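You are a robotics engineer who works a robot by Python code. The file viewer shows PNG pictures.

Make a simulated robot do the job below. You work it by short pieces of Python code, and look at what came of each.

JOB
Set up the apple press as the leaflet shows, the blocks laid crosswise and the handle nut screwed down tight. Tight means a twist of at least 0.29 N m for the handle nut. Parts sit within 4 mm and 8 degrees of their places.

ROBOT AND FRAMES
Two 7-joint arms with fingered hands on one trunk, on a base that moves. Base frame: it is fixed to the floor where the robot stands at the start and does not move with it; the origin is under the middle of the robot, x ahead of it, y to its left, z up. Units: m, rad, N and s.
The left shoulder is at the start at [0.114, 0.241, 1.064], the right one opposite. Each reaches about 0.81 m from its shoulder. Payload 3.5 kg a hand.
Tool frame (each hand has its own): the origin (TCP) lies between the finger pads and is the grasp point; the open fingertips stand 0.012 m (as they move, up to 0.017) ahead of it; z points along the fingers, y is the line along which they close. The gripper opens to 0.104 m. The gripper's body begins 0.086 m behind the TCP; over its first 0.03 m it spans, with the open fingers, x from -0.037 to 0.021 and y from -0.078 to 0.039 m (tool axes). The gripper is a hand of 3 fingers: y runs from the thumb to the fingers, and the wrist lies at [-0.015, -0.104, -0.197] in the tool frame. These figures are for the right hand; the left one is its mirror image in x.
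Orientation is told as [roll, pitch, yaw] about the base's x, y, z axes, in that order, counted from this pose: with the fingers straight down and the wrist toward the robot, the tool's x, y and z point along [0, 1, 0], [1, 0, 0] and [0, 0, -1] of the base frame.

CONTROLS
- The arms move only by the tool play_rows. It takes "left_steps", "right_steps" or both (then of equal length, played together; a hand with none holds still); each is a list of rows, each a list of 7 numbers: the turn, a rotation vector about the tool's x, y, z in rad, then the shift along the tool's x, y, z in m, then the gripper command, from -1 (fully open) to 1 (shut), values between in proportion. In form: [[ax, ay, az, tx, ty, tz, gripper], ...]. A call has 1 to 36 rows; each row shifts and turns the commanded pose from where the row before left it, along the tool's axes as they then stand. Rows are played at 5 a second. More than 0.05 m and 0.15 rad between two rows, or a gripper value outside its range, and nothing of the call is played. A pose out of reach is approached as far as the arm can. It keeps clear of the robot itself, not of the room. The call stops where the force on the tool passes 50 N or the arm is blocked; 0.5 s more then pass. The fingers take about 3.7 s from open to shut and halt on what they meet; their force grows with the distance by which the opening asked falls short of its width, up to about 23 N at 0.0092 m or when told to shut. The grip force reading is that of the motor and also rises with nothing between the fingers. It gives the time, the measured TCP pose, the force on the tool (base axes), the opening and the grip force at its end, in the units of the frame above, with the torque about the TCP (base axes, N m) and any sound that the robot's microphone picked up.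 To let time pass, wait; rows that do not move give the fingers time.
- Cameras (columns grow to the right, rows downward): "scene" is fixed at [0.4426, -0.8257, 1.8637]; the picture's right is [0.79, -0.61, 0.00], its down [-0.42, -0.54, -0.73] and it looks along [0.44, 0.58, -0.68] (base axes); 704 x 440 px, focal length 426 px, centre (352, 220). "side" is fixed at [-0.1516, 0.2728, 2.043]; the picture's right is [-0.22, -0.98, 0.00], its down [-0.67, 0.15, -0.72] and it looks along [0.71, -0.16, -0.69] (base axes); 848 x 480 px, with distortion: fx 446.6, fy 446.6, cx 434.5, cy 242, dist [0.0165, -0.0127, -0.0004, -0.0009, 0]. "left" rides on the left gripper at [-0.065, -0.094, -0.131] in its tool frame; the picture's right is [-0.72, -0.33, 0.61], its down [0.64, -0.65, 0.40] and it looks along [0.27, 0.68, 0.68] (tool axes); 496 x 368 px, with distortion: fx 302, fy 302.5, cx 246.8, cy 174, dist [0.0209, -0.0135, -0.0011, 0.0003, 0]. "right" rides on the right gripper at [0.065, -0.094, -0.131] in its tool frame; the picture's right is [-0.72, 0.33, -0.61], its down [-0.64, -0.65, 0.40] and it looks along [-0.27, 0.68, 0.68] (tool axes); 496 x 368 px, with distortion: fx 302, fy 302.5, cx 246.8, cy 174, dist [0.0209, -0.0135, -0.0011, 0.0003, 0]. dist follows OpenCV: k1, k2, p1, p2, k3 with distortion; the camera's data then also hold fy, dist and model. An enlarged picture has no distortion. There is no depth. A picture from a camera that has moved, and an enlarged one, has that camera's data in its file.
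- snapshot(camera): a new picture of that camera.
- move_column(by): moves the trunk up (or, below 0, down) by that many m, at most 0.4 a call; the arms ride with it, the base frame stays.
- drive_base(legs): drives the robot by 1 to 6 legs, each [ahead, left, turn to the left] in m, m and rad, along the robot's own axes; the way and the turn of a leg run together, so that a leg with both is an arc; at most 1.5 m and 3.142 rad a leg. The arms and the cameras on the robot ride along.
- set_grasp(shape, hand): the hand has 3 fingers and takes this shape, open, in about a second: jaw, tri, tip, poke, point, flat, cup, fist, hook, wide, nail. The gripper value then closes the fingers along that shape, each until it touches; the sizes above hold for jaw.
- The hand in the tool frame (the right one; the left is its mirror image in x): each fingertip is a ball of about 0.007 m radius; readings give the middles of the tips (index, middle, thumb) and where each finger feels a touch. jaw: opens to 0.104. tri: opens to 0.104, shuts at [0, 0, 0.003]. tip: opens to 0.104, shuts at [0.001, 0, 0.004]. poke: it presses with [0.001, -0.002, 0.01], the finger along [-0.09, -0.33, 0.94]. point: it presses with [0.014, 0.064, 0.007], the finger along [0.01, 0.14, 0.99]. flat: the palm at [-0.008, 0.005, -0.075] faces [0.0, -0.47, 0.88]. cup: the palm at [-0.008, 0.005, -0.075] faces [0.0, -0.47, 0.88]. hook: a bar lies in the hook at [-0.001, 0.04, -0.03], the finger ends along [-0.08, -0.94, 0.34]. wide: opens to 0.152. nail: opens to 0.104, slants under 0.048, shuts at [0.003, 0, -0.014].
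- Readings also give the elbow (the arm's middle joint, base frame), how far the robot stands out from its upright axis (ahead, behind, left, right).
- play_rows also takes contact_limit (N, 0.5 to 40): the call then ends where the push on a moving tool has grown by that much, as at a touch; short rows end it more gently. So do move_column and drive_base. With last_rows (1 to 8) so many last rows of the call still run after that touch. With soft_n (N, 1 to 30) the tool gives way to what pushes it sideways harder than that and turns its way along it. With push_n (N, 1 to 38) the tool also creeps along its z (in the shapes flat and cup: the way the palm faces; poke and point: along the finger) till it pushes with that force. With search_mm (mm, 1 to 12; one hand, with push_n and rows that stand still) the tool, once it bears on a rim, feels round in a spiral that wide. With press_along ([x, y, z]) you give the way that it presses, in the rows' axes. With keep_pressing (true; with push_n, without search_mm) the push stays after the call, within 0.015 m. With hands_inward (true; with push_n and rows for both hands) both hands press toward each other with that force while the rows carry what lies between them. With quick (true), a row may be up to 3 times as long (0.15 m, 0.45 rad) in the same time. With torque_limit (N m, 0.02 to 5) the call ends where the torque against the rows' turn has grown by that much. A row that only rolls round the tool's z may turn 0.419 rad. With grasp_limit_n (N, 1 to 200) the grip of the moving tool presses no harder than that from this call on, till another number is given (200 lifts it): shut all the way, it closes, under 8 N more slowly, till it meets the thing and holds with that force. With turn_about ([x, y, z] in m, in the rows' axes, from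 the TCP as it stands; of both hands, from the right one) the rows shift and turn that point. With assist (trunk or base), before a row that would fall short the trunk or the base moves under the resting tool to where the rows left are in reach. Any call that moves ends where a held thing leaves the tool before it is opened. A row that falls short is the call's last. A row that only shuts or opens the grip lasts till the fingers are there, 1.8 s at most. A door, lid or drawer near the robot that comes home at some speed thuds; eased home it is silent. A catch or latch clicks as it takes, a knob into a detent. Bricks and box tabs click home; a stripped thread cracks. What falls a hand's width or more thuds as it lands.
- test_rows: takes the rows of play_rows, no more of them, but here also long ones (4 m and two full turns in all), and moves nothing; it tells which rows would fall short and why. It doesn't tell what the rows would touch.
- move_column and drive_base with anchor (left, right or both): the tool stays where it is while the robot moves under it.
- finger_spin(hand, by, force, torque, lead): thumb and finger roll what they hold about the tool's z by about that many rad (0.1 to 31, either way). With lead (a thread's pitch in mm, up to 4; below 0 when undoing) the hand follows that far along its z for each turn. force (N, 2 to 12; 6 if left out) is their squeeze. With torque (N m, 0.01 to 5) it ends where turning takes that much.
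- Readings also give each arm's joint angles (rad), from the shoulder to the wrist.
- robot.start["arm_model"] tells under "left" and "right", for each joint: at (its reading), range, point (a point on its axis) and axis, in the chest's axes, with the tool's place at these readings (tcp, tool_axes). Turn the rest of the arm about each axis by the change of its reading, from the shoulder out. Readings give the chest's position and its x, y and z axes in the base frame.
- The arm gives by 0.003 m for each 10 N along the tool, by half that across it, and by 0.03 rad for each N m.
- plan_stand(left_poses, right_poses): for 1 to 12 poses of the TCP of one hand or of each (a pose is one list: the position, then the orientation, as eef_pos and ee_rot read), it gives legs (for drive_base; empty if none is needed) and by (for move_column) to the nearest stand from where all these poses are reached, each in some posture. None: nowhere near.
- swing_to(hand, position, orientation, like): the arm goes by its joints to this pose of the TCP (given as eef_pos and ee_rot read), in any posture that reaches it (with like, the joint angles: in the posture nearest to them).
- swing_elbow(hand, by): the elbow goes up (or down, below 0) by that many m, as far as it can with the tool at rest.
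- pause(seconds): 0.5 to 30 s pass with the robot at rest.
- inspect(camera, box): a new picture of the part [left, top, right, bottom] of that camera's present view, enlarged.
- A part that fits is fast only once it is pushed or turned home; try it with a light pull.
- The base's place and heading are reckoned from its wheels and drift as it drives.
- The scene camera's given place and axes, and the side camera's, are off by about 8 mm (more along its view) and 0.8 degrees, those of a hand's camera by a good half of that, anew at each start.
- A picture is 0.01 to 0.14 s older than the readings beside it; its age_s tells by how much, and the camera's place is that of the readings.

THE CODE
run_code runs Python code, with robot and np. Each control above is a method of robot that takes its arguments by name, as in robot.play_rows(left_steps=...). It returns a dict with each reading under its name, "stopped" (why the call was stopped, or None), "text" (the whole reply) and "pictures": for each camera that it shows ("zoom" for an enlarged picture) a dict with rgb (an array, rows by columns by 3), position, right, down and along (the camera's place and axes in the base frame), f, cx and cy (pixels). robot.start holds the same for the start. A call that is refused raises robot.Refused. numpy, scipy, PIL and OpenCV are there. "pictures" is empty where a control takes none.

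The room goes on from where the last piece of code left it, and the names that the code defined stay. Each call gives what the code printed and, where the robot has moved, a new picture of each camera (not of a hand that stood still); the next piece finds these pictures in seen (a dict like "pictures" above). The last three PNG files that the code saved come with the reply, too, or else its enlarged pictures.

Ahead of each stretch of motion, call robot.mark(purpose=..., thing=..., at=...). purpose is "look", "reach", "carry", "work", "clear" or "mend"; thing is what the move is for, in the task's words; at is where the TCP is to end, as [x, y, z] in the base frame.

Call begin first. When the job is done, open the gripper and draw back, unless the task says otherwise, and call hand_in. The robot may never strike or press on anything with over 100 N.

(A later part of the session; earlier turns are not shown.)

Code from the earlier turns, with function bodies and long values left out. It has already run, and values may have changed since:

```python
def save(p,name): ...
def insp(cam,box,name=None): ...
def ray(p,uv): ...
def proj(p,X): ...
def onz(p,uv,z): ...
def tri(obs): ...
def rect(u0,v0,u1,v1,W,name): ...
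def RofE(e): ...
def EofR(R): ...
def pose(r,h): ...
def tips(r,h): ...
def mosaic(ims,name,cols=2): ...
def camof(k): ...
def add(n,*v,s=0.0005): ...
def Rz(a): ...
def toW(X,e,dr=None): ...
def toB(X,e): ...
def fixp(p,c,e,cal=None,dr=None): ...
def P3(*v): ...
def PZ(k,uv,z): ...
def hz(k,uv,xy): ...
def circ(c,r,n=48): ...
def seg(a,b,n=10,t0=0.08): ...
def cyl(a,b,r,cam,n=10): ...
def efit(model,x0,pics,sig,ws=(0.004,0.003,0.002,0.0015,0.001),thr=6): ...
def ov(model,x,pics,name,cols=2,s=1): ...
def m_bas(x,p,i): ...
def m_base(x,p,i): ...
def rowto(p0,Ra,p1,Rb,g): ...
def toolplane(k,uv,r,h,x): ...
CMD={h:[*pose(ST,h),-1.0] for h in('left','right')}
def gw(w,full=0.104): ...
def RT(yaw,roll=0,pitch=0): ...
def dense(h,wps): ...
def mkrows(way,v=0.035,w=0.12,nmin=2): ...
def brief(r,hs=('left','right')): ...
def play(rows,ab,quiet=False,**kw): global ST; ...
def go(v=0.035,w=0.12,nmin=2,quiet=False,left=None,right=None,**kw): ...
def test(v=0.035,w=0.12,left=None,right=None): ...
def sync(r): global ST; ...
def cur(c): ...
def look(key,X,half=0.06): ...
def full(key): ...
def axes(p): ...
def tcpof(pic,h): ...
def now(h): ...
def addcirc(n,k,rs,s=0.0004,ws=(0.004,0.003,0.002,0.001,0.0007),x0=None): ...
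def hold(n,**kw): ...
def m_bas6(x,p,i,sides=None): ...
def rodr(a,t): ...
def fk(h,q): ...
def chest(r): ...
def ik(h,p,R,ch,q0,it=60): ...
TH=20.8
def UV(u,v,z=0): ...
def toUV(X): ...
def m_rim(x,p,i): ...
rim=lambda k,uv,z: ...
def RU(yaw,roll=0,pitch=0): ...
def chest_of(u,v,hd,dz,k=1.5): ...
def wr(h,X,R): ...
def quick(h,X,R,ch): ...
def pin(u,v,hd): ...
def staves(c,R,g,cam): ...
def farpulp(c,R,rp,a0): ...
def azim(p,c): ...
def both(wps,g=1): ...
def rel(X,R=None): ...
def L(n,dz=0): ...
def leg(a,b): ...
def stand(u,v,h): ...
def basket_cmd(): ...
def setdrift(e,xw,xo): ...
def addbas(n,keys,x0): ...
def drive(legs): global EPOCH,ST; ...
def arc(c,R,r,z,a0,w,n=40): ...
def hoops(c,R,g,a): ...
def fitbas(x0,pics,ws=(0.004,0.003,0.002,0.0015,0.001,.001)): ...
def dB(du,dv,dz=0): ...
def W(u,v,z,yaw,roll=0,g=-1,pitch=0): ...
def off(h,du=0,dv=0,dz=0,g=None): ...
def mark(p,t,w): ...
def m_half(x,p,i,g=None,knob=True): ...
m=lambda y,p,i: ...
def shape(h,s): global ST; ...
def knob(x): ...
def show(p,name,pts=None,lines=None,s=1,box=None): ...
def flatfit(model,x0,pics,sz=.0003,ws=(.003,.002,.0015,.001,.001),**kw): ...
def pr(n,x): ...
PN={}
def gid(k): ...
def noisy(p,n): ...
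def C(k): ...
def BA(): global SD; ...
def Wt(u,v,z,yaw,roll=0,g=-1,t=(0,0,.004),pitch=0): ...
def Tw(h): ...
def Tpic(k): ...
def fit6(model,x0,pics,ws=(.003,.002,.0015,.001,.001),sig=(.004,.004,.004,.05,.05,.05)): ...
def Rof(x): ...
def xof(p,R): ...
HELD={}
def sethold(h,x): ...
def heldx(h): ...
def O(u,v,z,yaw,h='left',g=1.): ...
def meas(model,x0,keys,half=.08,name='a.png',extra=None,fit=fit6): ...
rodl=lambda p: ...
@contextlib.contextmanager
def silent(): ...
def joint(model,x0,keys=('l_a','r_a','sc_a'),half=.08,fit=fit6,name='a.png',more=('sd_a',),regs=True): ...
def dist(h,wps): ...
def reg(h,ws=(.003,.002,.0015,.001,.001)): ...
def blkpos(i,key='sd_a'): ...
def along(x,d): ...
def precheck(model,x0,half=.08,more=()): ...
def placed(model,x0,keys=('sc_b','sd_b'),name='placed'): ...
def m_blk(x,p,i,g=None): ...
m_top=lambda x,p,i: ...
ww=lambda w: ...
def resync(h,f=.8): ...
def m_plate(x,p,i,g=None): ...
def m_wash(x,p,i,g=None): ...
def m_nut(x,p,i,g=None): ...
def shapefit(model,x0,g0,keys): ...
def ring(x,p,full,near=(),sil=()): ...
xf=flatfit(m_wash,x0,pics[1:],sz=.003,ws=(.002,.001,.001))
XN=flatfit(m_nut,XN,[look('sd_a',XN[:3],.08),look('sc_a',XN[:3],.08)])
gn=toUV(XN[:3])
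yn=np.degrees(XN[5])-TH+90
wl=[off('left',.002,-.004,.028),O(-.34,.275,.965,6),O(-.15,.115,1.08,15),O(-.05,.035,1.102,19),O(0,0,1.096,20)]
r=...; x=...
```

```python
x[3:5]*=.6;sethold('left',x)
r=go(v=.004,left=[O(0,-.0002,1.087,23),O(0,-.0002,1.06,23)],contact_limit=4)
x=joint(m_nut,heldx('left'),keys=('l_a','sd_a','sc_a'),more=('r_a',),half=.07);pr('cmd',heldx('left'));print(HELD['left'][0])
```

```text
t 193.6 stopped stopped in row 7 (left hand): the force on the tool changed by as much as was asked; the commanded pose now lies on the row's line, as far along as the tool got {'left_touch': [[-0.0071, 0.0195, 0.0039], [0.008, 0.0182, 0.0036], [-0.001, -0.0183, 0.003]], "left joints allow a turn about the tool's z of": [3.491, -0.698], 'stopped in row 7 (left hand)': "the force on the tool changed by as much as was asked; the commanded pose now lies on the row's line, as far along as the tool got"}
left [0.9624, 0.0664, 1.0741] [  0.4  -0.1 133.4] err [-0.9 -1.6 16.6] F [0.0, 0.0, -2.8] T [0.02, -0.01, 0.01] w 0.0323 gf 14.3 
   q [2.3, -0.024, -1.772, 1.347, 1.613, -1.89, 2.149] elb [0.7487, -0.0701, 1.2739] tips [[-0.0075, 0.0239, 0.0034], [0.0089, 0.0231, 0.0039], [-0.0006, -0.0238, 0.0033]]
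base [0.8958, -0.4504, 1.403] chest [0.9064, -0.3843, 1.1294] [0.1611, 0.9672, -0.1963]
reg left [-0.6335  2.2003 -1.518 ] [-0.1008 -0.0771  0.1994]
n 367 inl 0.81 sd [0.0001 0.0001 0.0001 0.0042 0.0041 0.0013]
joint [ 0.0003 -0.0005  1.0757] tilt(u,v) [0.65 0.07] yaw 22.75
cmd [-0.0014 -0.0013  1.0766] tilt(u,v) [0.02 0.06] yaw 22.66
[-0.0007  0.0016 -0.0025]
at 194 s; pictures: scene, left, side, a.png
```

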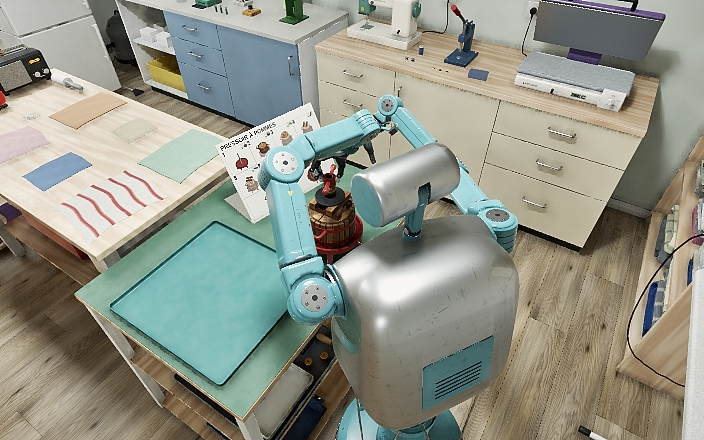

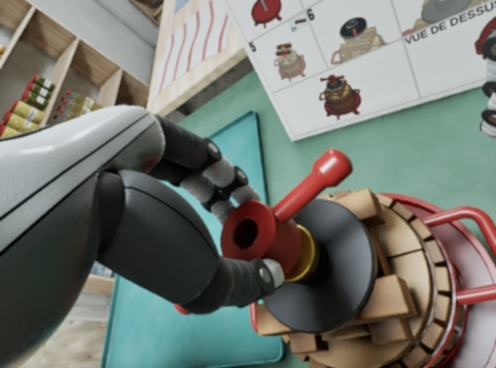

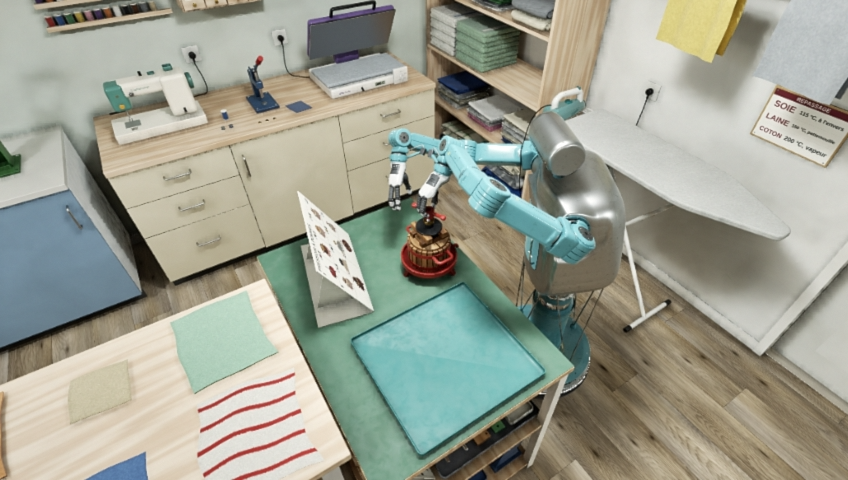

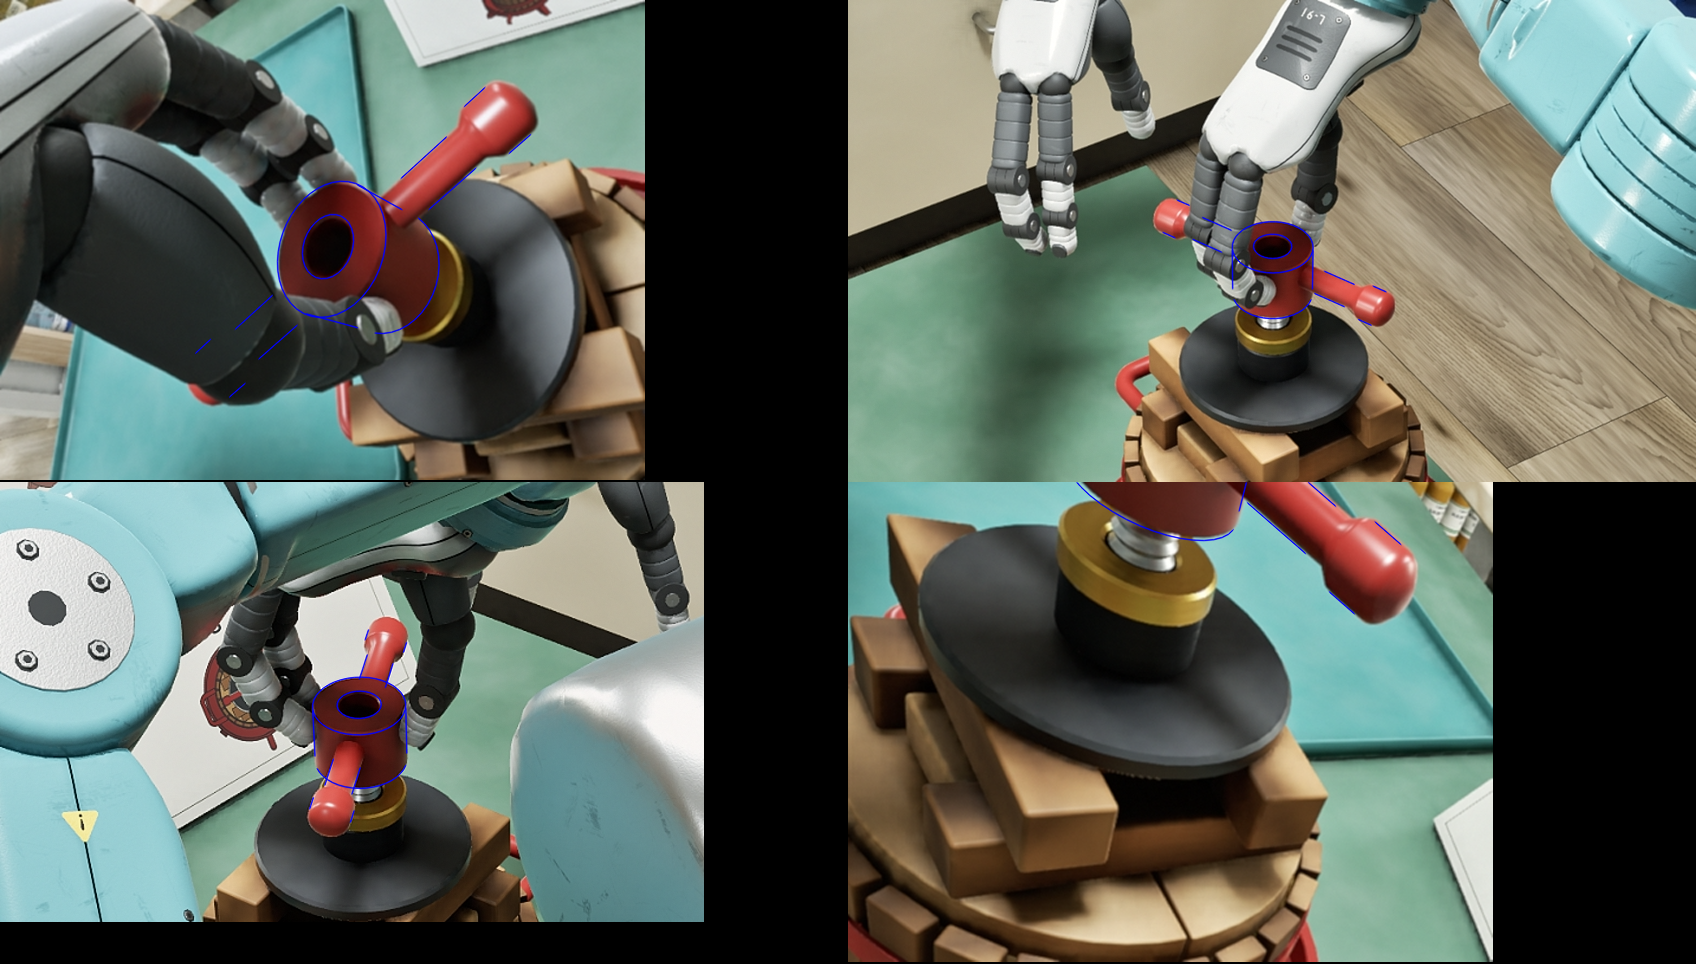

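```python
p,R=Tpic('l_a');pn=PN[gid('l_a')];print('nut in tool',R.T@(x[:3]-p-pn[:3]-np.cross(pn[3:],p-C('l_a')['position'])))
sethold('left',x);XN0=x.copy()
rows=[[0,0,a,0,0,0,1.] for a in [.08,.15]+[.22]*13+[.14,.07]]
t=robot.test_rows(left_steps=rows)['text'];print(sum(r_[2] for r_ in rows),t)
if 'every row' in t:
    mark('work','handle nut',off('left',0,0,-.002))
    r=robot.play_rows(left_steps=rows,push_n=3,turn_about=[-.0003,.001,0],torque_limit=.25);ST=r;brief(r,['left']);CMD['left'][:2]=pose(r,'left')
    x=joint(m_nut,heldx('left'),keys=('l_a','sd_a','sc_a'),more=('r_a',),half=.07);pr('cmd',heldx('left'))
```

```text
nut in tool [-0.0011 -0.0001 -0.0038]
3.3 every row is in reach
left fingertips at the last pose, as now bent (base frame): [[0.97, 0.042, 1.069], [0.983, 0.053, 1.068], [0.949, 0.086, 1.07]]
t 197.4 stopped None {'left_touch': [[-0.0083, 0.0192, 0.0042], [0.0079, 0.0177, 0.0044], [0.0002, -0.0185, 0.0032]], "left joints allow a turn about the tool's z of": [0.175, -4.014]}
left [0.9633, 0.0685, 1.0714] [ -0.5  -0.2 -55.7] err [ 0.9  2.1 -2.7] F [4.5, 1.9, -1.8] T [0.05, 0.0, 0.06] w 0.0303 gf 13.7 
   q [1.911, 0.017, -1.201, 0.684, 2.063, -1.937, -1.468] elb [0.7441, -0.0352, 1.1799] tips [[-0.0085, 0.024, 0.0037], [0.0092, 0.0235, 0.0039], [0.0011, -0.0236, 0.0037]]
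base [0.8958, -0.4504, 1.403] chest [0.907, -0.384, 1.1294] [0.1611, 0.9671, -0.1967]
reg left [-0.7508  2.2387 -0.775 ] [0.2425 0.2143 0.1961]
n 309 inl 0.79 sd [0.0001 0.0001 0.0001 0.0043 0.0036 0.0016]
joint [-0.0002 -0.0006  1.0737] tilt(u,v) [-0.08  0.09] yaw -165.4
cmd [-0.0021 -0.0036  1.0731] tilt(u,v) [-0.92  0.86] yaw -166.38
at 197 s; pictures: scene, left, side, a.png
```

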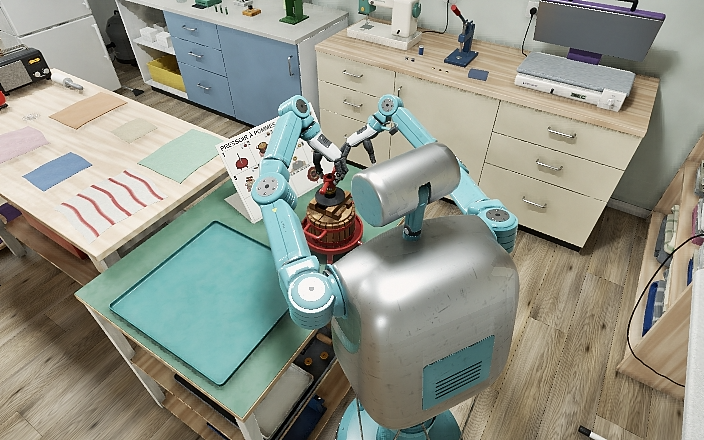

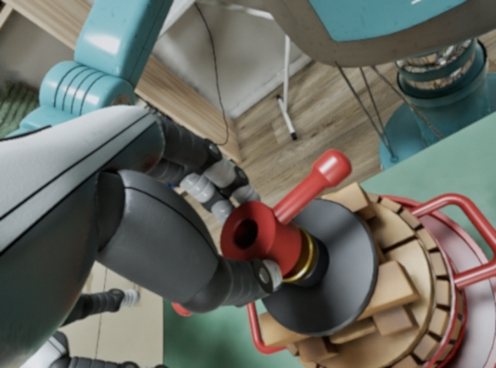

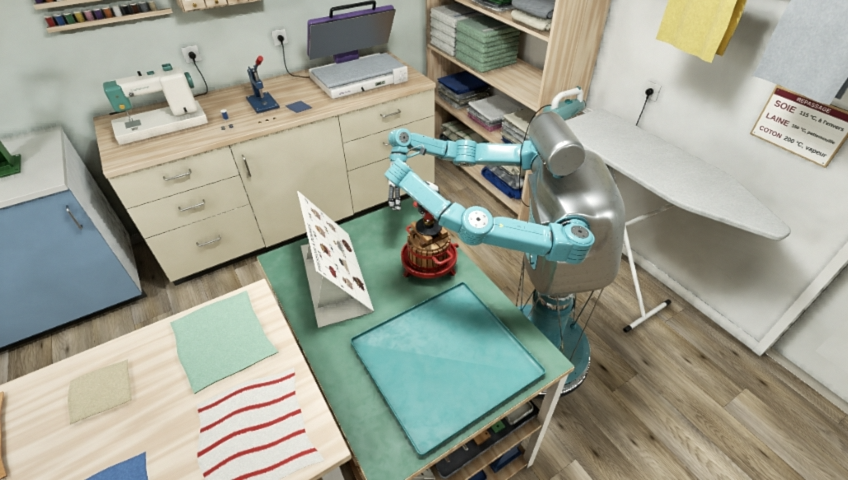

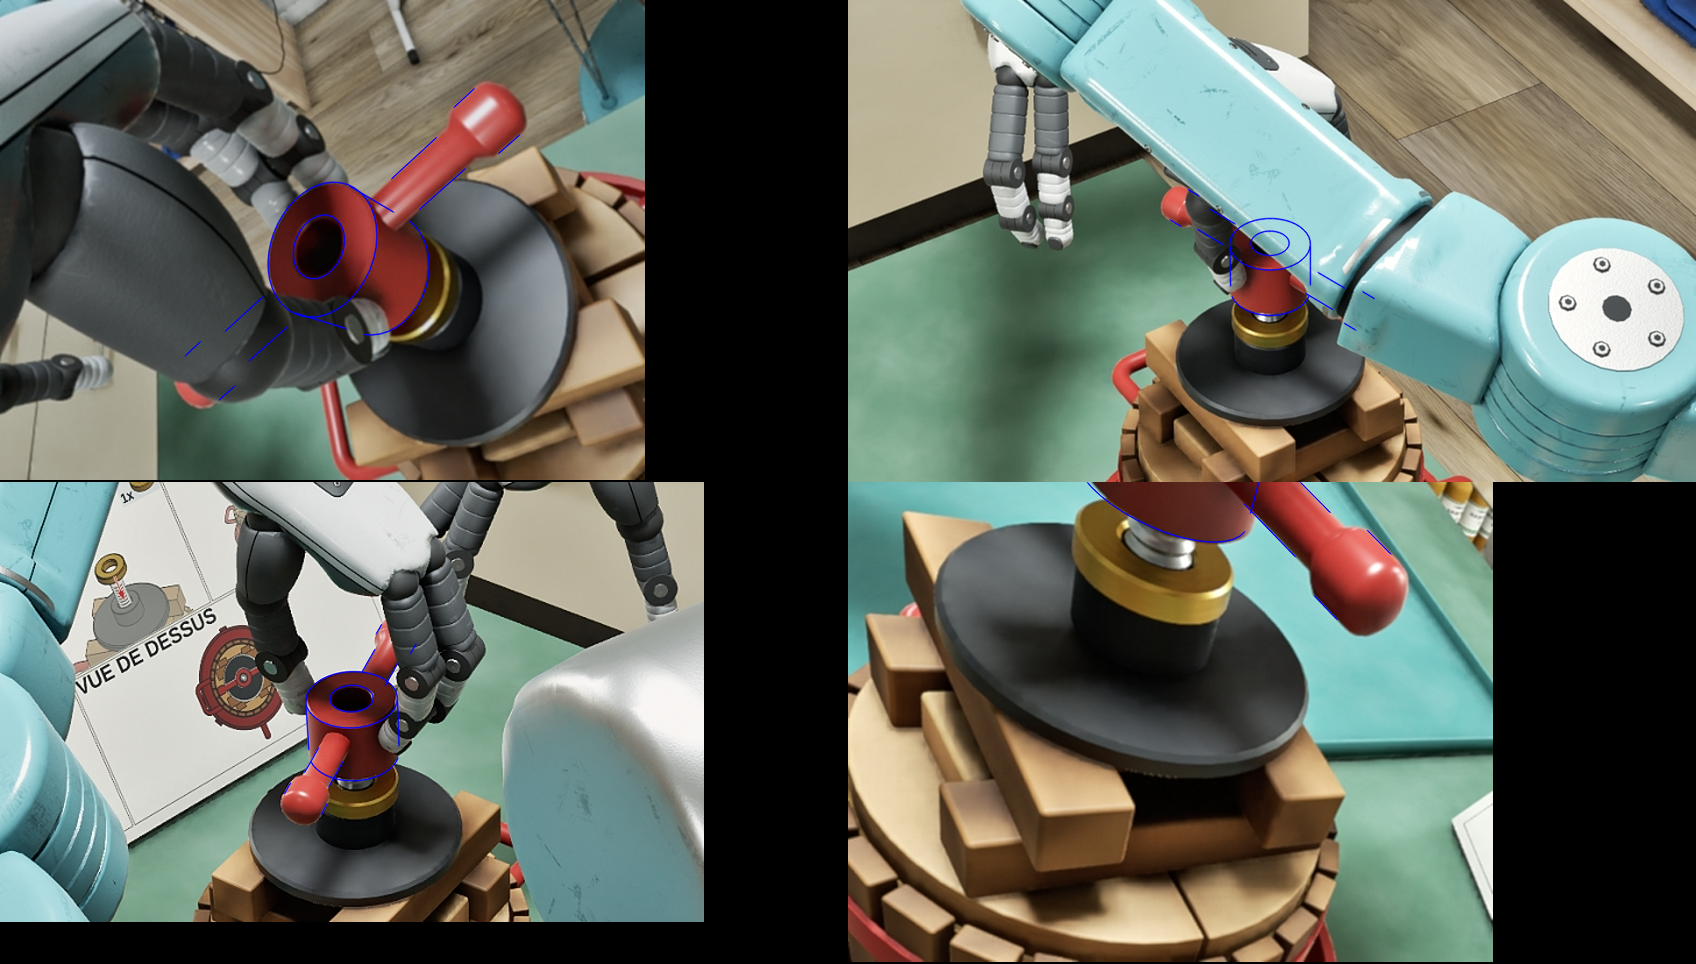

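```python
import inspect as _i
print(ST['text'])
print(CMD['left'])
from PIL import Image
for c in ['left','right','side']:
    r=robot.snapshot(camera=c)
    Image.fromarray(r['pictures'][c]['rgb']).save(f'/tmp/now_{c}.png')
```

```text
t: 197.4
left_eef_pos: [0.9633, 0.0685, 1.0714]
left_ee_rot: [-0.008, -0.003, -0.973]
left_contact_force: [4.5, 1.9, -1.8]
left_ft_torque: [0.05, 0.0, 0.06]
left_grip_width: 0.0303
left_gripper_force: 13.7
left_shape: tri
left_fingertips: [[-0.0085, 0.024, 0.0037], [0.0092, 0.0235, 0.0039], [0.0011, -0.0236, 0.0037]]
left_touch: [[-0.0083, 0.0192, 0.0042], [0.0079, 0.0177, 0.0044], [0.0002, -0.0185, 0.0032]]
left_joint angles: [1.911, 0.017, -1.201, 0.684, 2.063, -1.937, -1.468]
left_elbow: [0.7441, -0.0352, 1.1799]
right_eef_pos: [1.1205, 0.1391, 1.0097]
right_ee_rot: [0.205, -0.006, 2.577]
right_contact_force: [-1.1, -0.7, -0.8]
right_ft_torque: [0.01, 0.03, 0.02]
right_grip_width: 0.0942
right_gripper_force: 0.0
right_shape: jaw
right_fingertips: [[0.0063, 0.0544, 0.0036], [-0.0105, 0.0531, 0.0035], [0.0001, -0.0549, 0.0024]]
right_joint angles: [1.574, 0.297, -0.705, 0.909, 1.45, -1.656, -0.583]
right_elbow: [1.2649, -0.1281, 1.0899]
left joints allow a turn about the tool's z of: [0.175, -4.014]
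trunk travel left (down, up): [-0.224, 0.53]
robot x, y, heading: [0.8958, -0.4504, 1.403]
stands out: [0.686, 0.24, 0.302, 0.385]
chest position: [0.907, -0.384, 1.1294]
chest axes: [[0.1611, 0.9671, -0.1967], [-0.9864, 0.1644, 0.0005], [0.0328, 0.194, 0.9805]]
[array([0.9633, 0.0685, 1.0714]), array([[ 0.8266,  0.5628, -0.0049],
       [ 0.5628, -0.8266, -0.007 ],
       [-0.008 ,  0.003 , -1.    ]]), 1.0]
at 197 s; pictures: now_left.png, now_right.png, now_side.png
```

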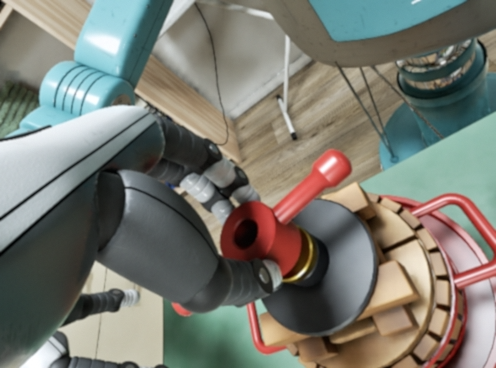

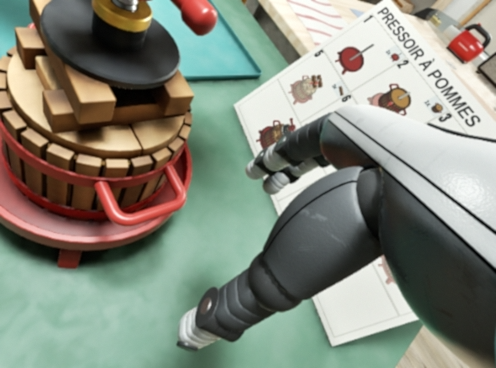

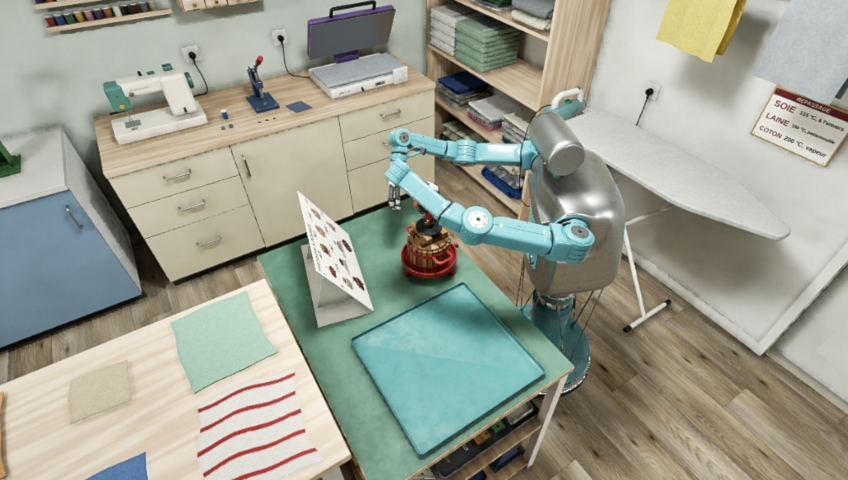

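```python
TP=np.array([-.014,.063,0.])
def tw(a,z,yaw=50,pitch=15,r=.042,g=-1,t=None,c=(-.001,-.002)):
    return Wt(c[0]+r*np.cos(np.radians(a)),c[1]+r*np.sin(np.radians(a)),z,yaw,0,g,TP if t is None else t,pitch)
g0=gw(.054)
for yaw,pitch in[(50,15),(50,20),(70,15)]:
    wp=[off('left',0,0,.022,g0),W(0,0,1.100,-20,0,g0,5),tw(57,1.088,yaw,pitch,g=g0),tw(57,1.062,yaw,pitch,g=g0)]+[tw(57-45*k,1.062-.0015*k,yaw,pitch,g=g0) for k in range(1,9)]
    print(yaw,pitch);test(left=wp);print(dist('left',wp).min(),dist('left',wp).max())
print(robot.start['arm_model']['left'])
```

```text
50 15
30 rows: every row is in reach
left fingertips at the last pose, as now bent (base frame): [[0.953, 0.074, 1.055], [0.935, 0.078, 1.056], [0.931, 0.032, 1.068]]
0.37 0.57
50 20
30 rows: every row is in reach
left fingertips at the last pose, as now bent (base frame): [[0.953, 0.075, 1.059], [0.936, 0.079, 1.059], [0.931, 0.034, 1.076]]
0.392 0.57
70 15
33 rows: every row is in reach
left fingertips at the last pose, as now bent (base frame): [[0.966, 0.07, 1.055], [0.948, 0.068, 1.055], [0.959, 0.024, 1.068]]
0.382 0.57
{'at': [1.91602, 0.85661, -0.82257, 2.15182, 1.41424, -2.0101, 1.12294], 'range': [[-1.15192, 2.96706], [-0.40143, 2.56563], [-2.56563, 2.56563], [0.03491, 2.51327], [-2.86234, 2.86234], [-2.00713, 2.00713], [-3.00197, 3.00197]], 'point': [[0.02, 0.1735, 0.0], [0.02, 0.2405, 0.0], [0.0758, 0.3089, 0.0201], [0.2142, 0.4546, 0.0906], [0.2252, 0.3925, 0.1598], [0.2071, 0.238, 0.2677], [0.2506, 0.2381, 0.234]], 'axis': [[0.0, -1.0, 0.0], [-0.3384, 0.0, 0.941], [-0.6163, -0.7557, -0.2216], [0.7318, -0.4456, -0.5157], [0.0952, 0.816, -0.5701], [-0.5525, -0.4331, -0.7122], [-0.79, -0.0006, 0.6132]], 'slides': [False, False, False, False, False, False, False], 'tcp': [0.3596, 0.2231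, 0.1047], 'tool_axes': [[-0.0005, 1.0, 0.0003], [0.9651, 0.0004, 0.2619], [0.2619, 0.0004, -0.9651]]}
at 197 s; pictures: scene, side
```

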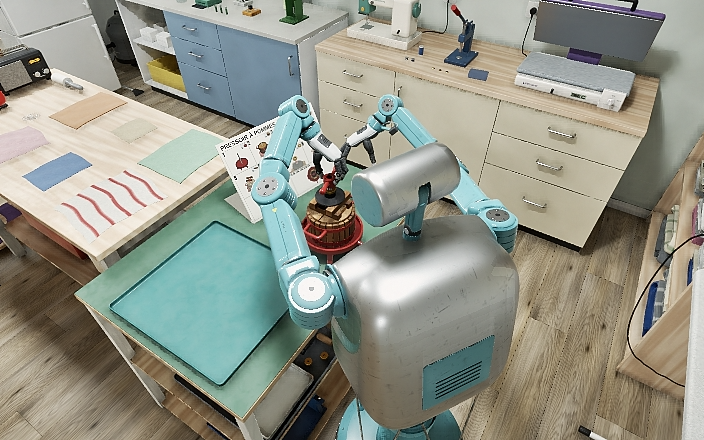

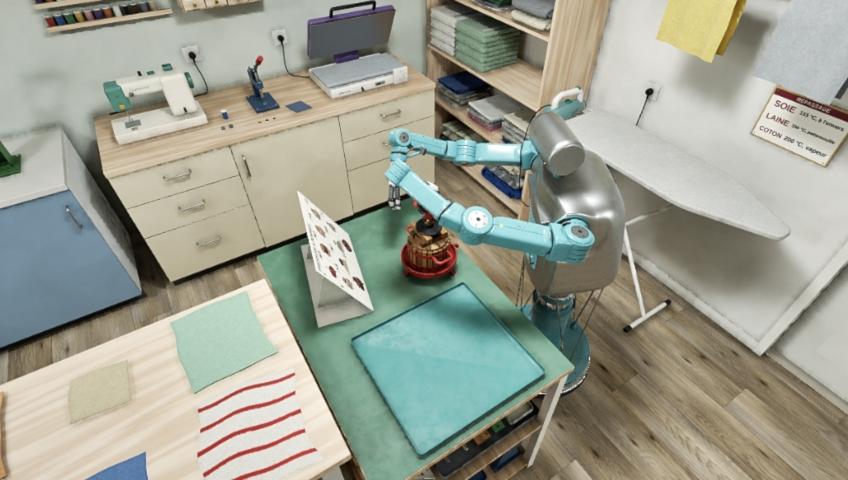

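```python
wend=tw(57,1.090,55,15,g=g0)
mark('reach','handle nut',wend)
hold(1,left=g0,grasp_limit_n=14)
go(v=.03,w=.14,left=[off('left',0,0,.020,g0),W(0,0,1.101,-20,0,g0,5),wend])
shape('left','point')
print(ST['text'])
```

```text
t 199.2 stopped None {'left_mean force': [1.05, 1.34, 0.04], 'right_mean force': [0.01, 0.13, 0.16], "left joints allow a turn about the tool's z of": [0.175, -4.014]}
left [0.9629, 0.0684, 1.0715] [ -0.5  -0.2 -55.7] err [-0.4 -0.1  0.1] F [-0.1, -0.4, -0.5] T [-0.01, 0.02, 0.0] w 0.0535 gf 0.1 
   q [1.913, 0.014, -1.199, 0.677, 2.061, -1.941, -1.471] elb [0.7433, -0.0356, 1.1811] tips [[-0.009, 0.0335, 0.0039], [0.0081, 0.0343, 0.004], [0.0008, -0.0349, 0.0033]]
base [0.8958, -0.4504, 1.403] chest [0.9064, -0.3844, 1.1295] [0.1611, 0.9672, -0.1962]
t 203.6 stopped None {"left joints allow a turn about the tool's z of": [2.094, -1.396]}
left [0.943, 0.0532, 1.1052] [ 0.  14.5 78.9] err [-0.6  1.1 -1.1] F [-0.1, 0.0, 1.0] T [0.0, 0.0, 0.03] w 0.0534 gf 0.0 
   q [2.248, 0.309, -1.55, 1.539, 1.658, -1.611, 1.206] elb [0.6512, -0.0546, 1.2612] tips [[-0.009, 0.0335, 0.0039], [0.0081, 0.0343, 0.004], [0.0002, -0.0355, 0.0027]]
base [0.8958, -0.4504, 1.403] chest [0.9065, -0.3842, 1.1286] [0.1611, 0.9671, -0.197]
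point [[-0.0138, 0.0644, -0.001], [0.0097, -0.007, -0.0553], [-0.0174, 0.033, -0.0283]] 0.0
t: 205.2
left_eef_pos: [0.9428, 0.0533, 1.1049]
left_ee_rot: [0.001, 0.257, 1.374]
left_contact_force: [-0.1, 0.0, -0.6]
left_ft_torque: [0.0, 0.02, 0.01]
left_grip_width: 0.0
left_gripper_force: 0.2
left_shape: point
left_fingertips: [[-0.0138, 0.0644, -0.001], [0.0097, -0.007, -0.0553], [-0.0174, 0.033, -0.0283]]
left_joint angles: [2.248, 0.311, -1.55, 1.539, 1.658, -1.611, 1.204]
left_elbow: [0.6512, -0.0546, 1.2612]
right_eef_pos: [1.1193, 0.1387, 1.0093]
right_ee_rot: [0.205, -0.006, 2.577]
right_contact_force: [0.1, -0.6, -0.8]
right_ft_torque: [0.02, -0.02, 0.02]
right_grip_width: 0.0942
right_gripper_force: 0.1
right_shape: jaw
right_fingertips: [[0.0063, 0.0544, 0.0036], [-0.0105, 0.0531, 0.0035], [0.0001, -0.0549, 0.0024]]
right_joint angles: [1.576, 0.297, -0.703, 0.911, 1.452, -1.656, -0.581]
right_elbow: [1.266, -0.1258, 1.092]
trunk travel left (down, up): [-0.224, 0.53]
robot x, y, heading: [0.8958, -0.4504, 1.403]
stands out: [0.686, 0.24, 0.365, 0.385]
chest position: [0.9064, -0.3841, 1.1286]
chest axes: [[0.1611, 0.9671, -0.1971], [-0.9864, 0.1643, 0.0], [0.0324, 0.1944, 0.9804]]
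at 205 s; pictures: scene, left, side
```

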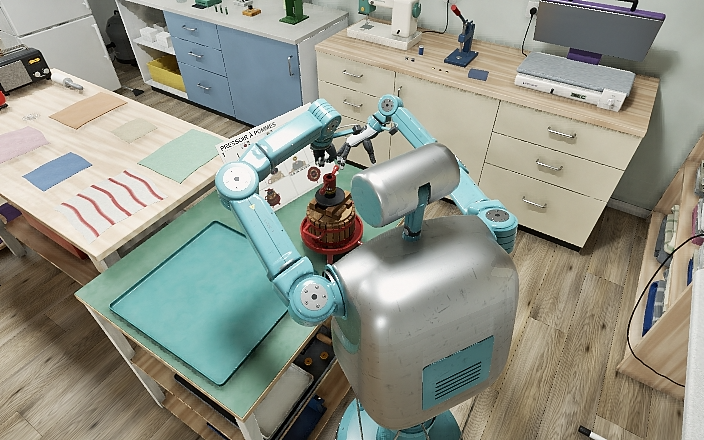

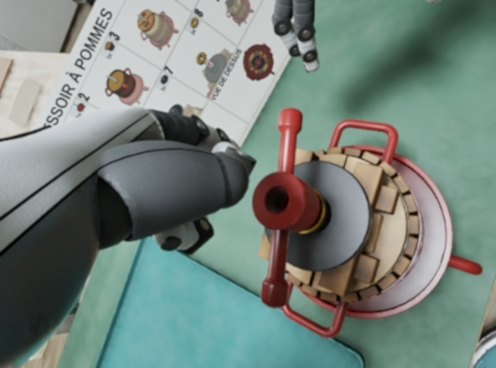

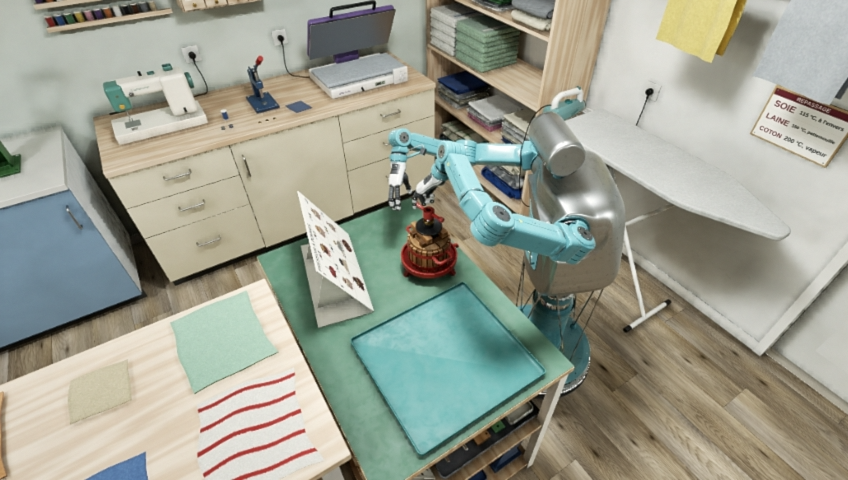

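```python
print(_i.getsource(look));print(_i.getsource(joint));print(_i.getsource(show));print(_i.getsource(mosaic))
x1=joint(m_nut,x,half=.09)
print(x1)
```

```text
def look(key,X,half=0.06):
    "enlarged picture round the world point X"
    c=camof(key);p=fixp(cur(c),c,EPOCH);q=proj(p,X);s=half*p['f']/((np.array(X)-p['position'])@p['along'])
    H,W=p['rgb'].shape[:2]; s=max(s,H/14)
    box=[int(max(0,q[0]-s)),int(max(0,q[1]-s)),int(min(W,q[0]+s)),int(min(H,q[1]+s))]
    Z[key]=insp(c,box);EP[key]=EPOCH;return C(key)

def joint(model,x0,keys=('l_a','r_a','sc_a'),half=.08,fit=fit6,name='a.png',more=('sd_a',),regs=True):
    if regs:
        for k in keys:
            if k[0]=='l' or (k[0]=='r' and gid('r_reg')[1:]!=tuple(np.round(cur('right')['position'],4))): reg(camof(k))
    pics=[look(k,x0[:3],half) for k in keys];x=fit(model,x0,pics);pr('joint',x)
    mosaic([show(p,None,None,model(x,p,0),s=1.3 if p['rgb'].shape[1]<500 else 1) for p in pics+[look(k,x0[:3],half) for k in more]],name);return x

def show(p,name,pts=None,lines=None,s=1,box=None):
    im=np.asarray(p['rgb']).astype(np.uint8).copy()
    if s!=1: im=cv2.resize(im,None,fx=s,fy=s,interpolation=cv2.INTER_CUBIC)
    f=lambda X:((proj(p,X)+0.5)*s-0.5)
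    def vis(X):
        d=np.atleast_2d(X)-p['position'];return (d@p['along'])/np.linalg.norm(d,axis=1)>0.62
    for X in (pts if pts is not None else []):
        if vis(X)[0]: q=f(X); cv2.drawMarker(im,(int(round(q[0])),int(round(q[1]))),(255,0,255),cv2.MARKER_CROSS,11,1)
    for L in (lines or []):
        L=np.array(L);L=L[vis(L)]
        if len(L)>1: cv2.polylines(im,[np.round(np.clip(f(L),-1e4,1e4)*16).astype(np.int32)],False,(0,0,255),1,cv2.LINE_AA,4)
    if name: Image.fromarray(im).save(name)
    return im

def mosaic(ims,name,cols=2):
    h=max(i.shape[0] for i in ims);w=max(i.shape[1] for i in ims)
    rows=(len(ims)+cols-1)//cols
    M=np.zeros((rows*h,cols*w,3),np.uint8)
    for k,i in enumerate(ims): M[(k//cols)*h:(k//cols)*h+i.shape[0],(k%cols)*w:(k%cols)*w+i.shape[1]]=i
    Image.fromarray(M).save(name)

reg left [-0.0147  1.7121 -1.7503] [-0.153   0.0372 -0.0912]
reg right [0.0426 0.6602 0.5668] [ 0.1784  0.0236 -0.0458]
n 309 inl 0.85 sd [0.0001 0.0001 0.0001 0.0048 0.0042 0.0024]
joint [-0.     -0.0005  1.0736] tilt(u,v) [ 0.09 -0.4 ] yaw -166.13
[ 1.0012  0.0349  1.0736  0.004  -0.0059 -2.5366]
at 205 s; pictures: a.png
```

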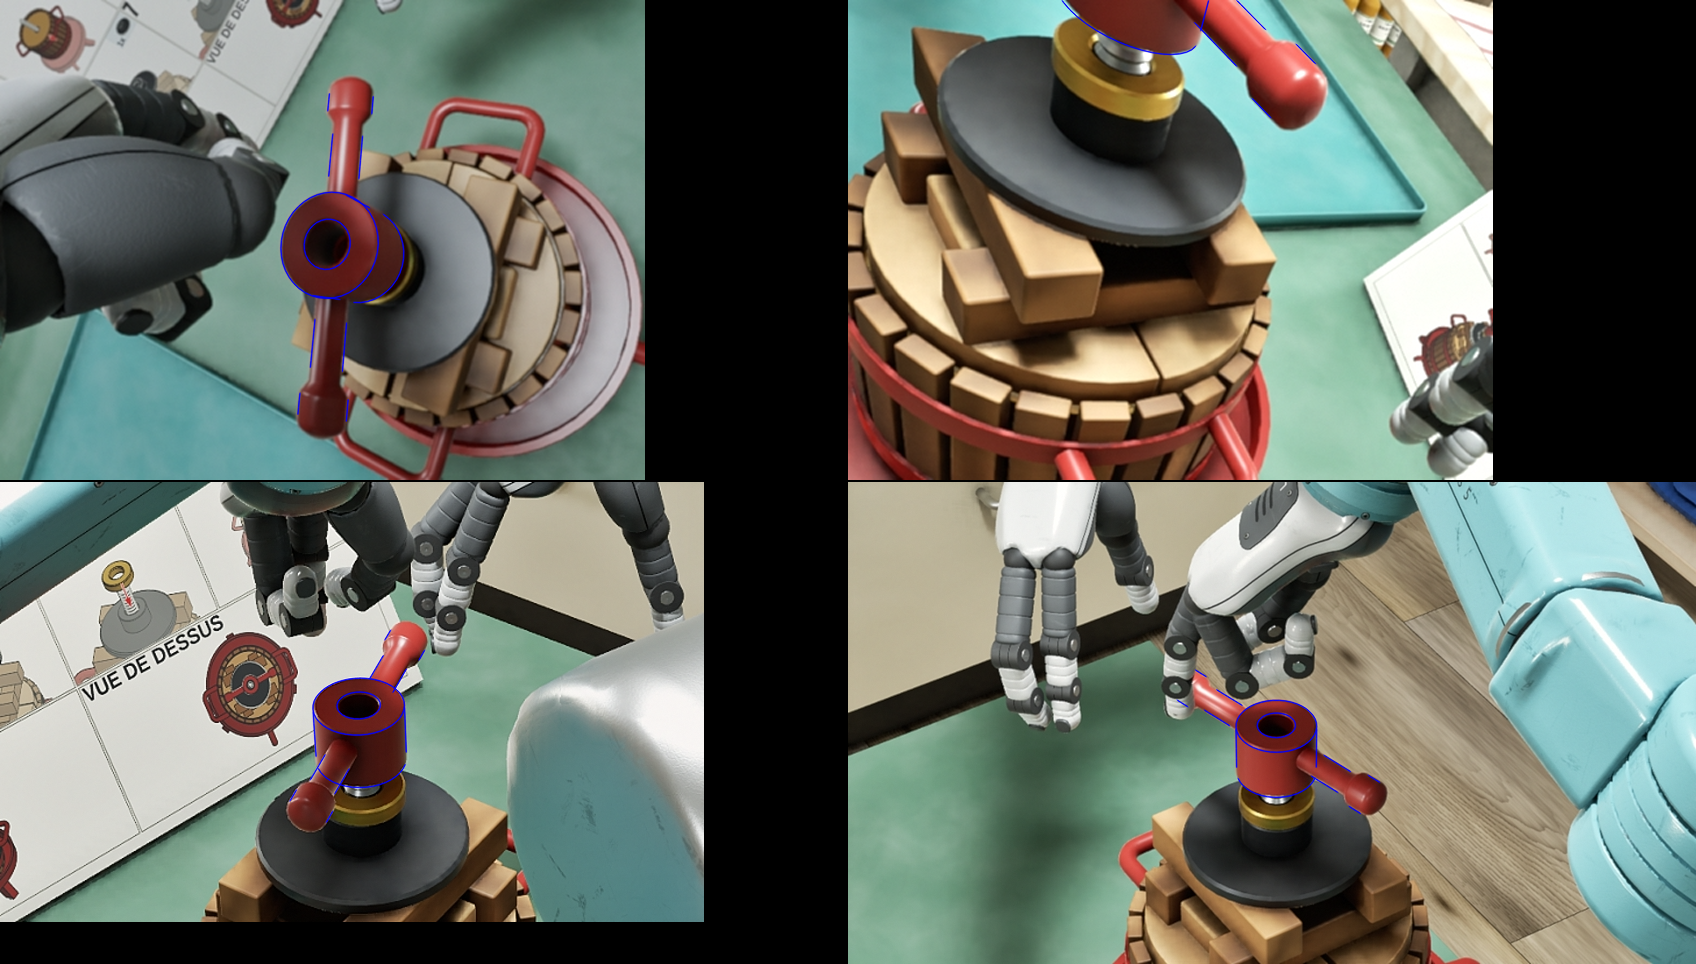

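```python
x=x1
TP=np.array([-.0138,.0644,-.001])
A0=57.;LAG=18.3;ARM0=13.9;Z0=1.0636
def hel(D,r=.041):
    "finger pose after D degrees of clockwise travel"
    turned=max(0,D-(A0-ARM0-LAG))
    return tw(A0-D,Z0-.004*turned/360,55,16,r=r,g=-1)
mark('reach','handle nut',hel(2))
r=go(v=.012,left=[hel(2)])
if not r['stopped'] and np.linalg.norm(r['left_contact_force'])<3:
    mark('work','handle nut',hel(540))
    r=go(v=.013,left=[hel(D) for D in np.arange(15,541,15)])
    print(r.get('left_touch'))
    x1=x.copy();turned=540-(A0-ARM0-LAG);x1[5]-=np.radians(turned);x1[2]-=.004*turned/360;pr('pred',x1)
    x1=joint(m_nut,x1,half=.09)
```

```text
t 206.5 stopped None {"left joints allow a turn about the tool's z of": [2.094, -1.396]}
left [0.943, 0.0498, 1.0791] [-0.1 15.8 78.8] err [-1.8  0.3 -1.3] F [-1.2, -0.5, -0.6] T [0.0, -0.02, 0.04] w 0.0961 gf 0.1 
   q [2.203, 0.321, -1.566, 1.587, 1.634, -1.585, 1.236] elb [0.6496, -0.0463, 1.2525] tips [[-0.014, 0.0621, -0.0005], [0.0102, -0.0061, -0.0569], [-0.0179, 0.0311, -0.0266]]
base [0.8958, -0.4504, 1.403] chest [0.9064, -0.3841, 1.1286] [0.1611, 0.9671, -0.1971]
t 213.5 stopped None {'left_touch': [[-0.0073, 0.063, -0.0045], None, None], "left joints allow a turn about the tool's z of": [2.793, -1.92]}
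left [0.9289, -0.0314, 1.0727] [ 0.1 15.8 78.6] err [-1.1 -0.3 -2. ] F [0.6, -1.7, 0.4] T [0.0, -0.04, -0.06] w 0.0961 gf 0.1 
   q [2.243, 0.393, -1.515, 1.92, 1.695, -1.616, 1.503] elb [0.628, -0.0579, 1.2599] tips [[-0.0125, 0.0619, 0.0007], [0.0102, -0.0061, -0.0569], [-0.0179, 0.0311, -0.0266]]
base [0.8958, -0.4504, 1.403] chest [0.9065, -0.3844, 1.1293] [0.1611, 0.9672, -0.1963]
[[-0.0073, 0.063, -0.0045], None, None]
pred [-0.     -0.0005  1.0678] tilt(u,v) [ 0.09 -0.4 ] yaw -681.33
reg left [ 0.0737 -0.0313 -1.4145] [-0.0158  0.1739 -0.1927]
reg right [0.0604 0.6439 0.4153] [0.1411 0.0105 0.0347]
n 219 inl 0.77 sd [0.0001 0.0001 0.0001 0.0051 0.0081 0.0021]
joint [ 0.0004 -0.0006  1.068 ] tilt(u,v) [0.72 0.82] yaw -681.58
at 214 s; pictures: scene, left, side, a.png
```

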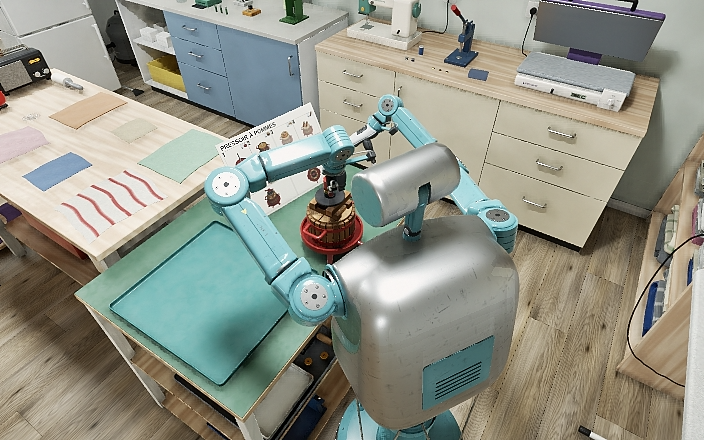

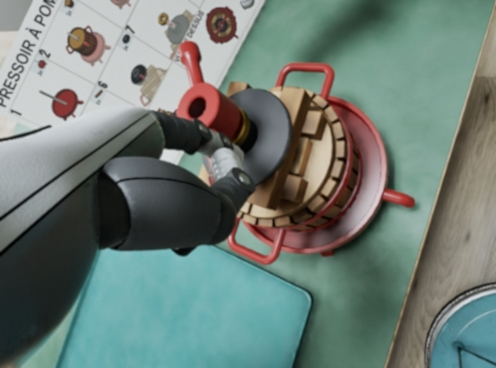

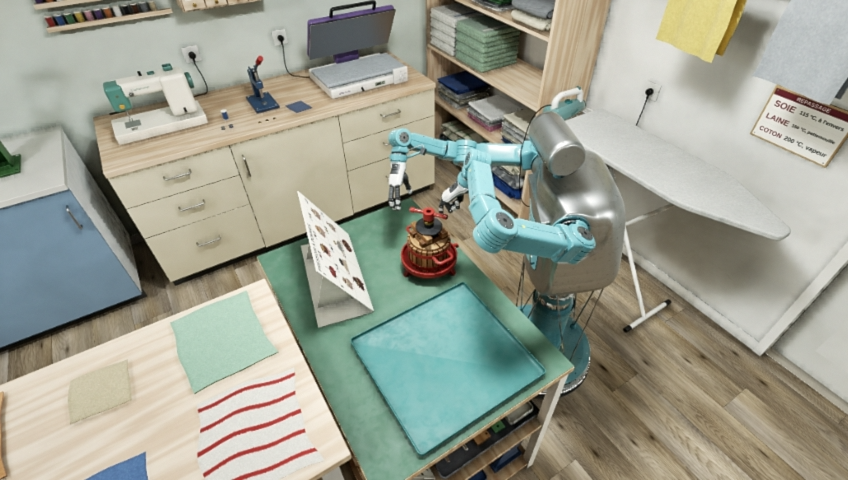

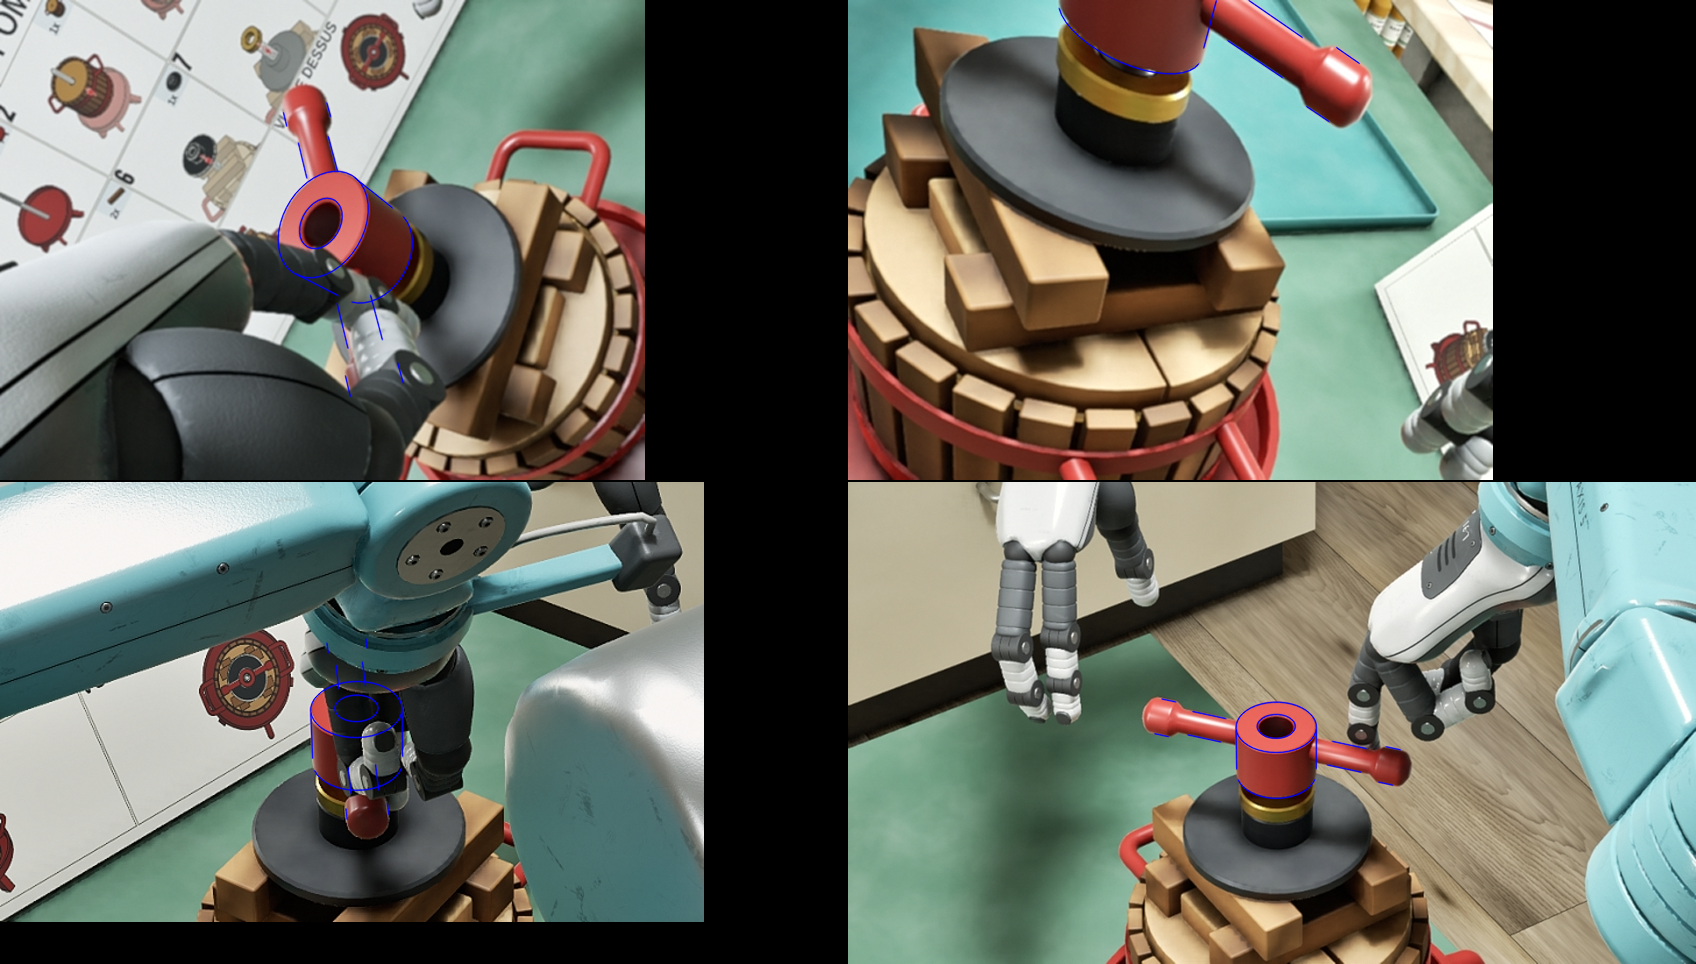

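```python
Z0=1.0648
D1=1125
mark('work','handle nut',hel(D1))
r=go(v=.014,left=[hel(D) for D in np.arange(555,D1+1,15)])
def nutat(D):
    y=x.copy();turned=D-(A0-ARM0-LAG);y[5]-=np.radians(turned);y[2]-=.004*turned/360;return y
pr('pred',nutat(D1))
x1=joint(m_nut,nutat(D1),half=.07)
```

```text
t 220.4 stopped None {'left_touch': [[-0.0171, 0.0591, 0.0001], None, None], "left joints allow a turn about the tool's z of": [2.269, -1.396]}
left [0.9693, 0.0329, 1.0694] [ 0.1 15.8 79. ] err [-0.7 -0.3  0. ] F [0.5, 1.0, -0.2] T [0.02, 0.0, 0.09] w 0.0 gf 0.1 
   q [2.175, 0.25, -1.55, 1.588, 1.609, -1.59, 1.312] elb [0.6725, -0.0479, 1.2471] tips [[-0.0143, 0.0642, -0.0012], [0.0102, -0.0061, -0.0569], [-0.0179, 0.0311, -0.0266]]
base [0.8958, -0.4504, 1.403] chest [0.9064, -0.3842, 1.1298] [0.1612, 0.9673, -0.1959]
pred [-0.     -0.0005  1.0613] tilt(u,v) [ 0.09 -0.4 ] yaw -1266.33
reg left [-1.2184  1.3299 -0.5697] [0.0462 0.0734 0.0154]
reg right [-0.3562  0.771  -0.3215] [ 0.2804 -0.2667 -0.0613]
n 270 inl 0.77 sd [0.0001 0.0001 0.0001 0.0069 0.0064 0.0046]
joint [ 0.0005 -0.0002  1.0608] tilt(u,v) [-0.47 -0.43] yaw -1263.64
at 221 s; pictures: scene, left, side, a.png
```

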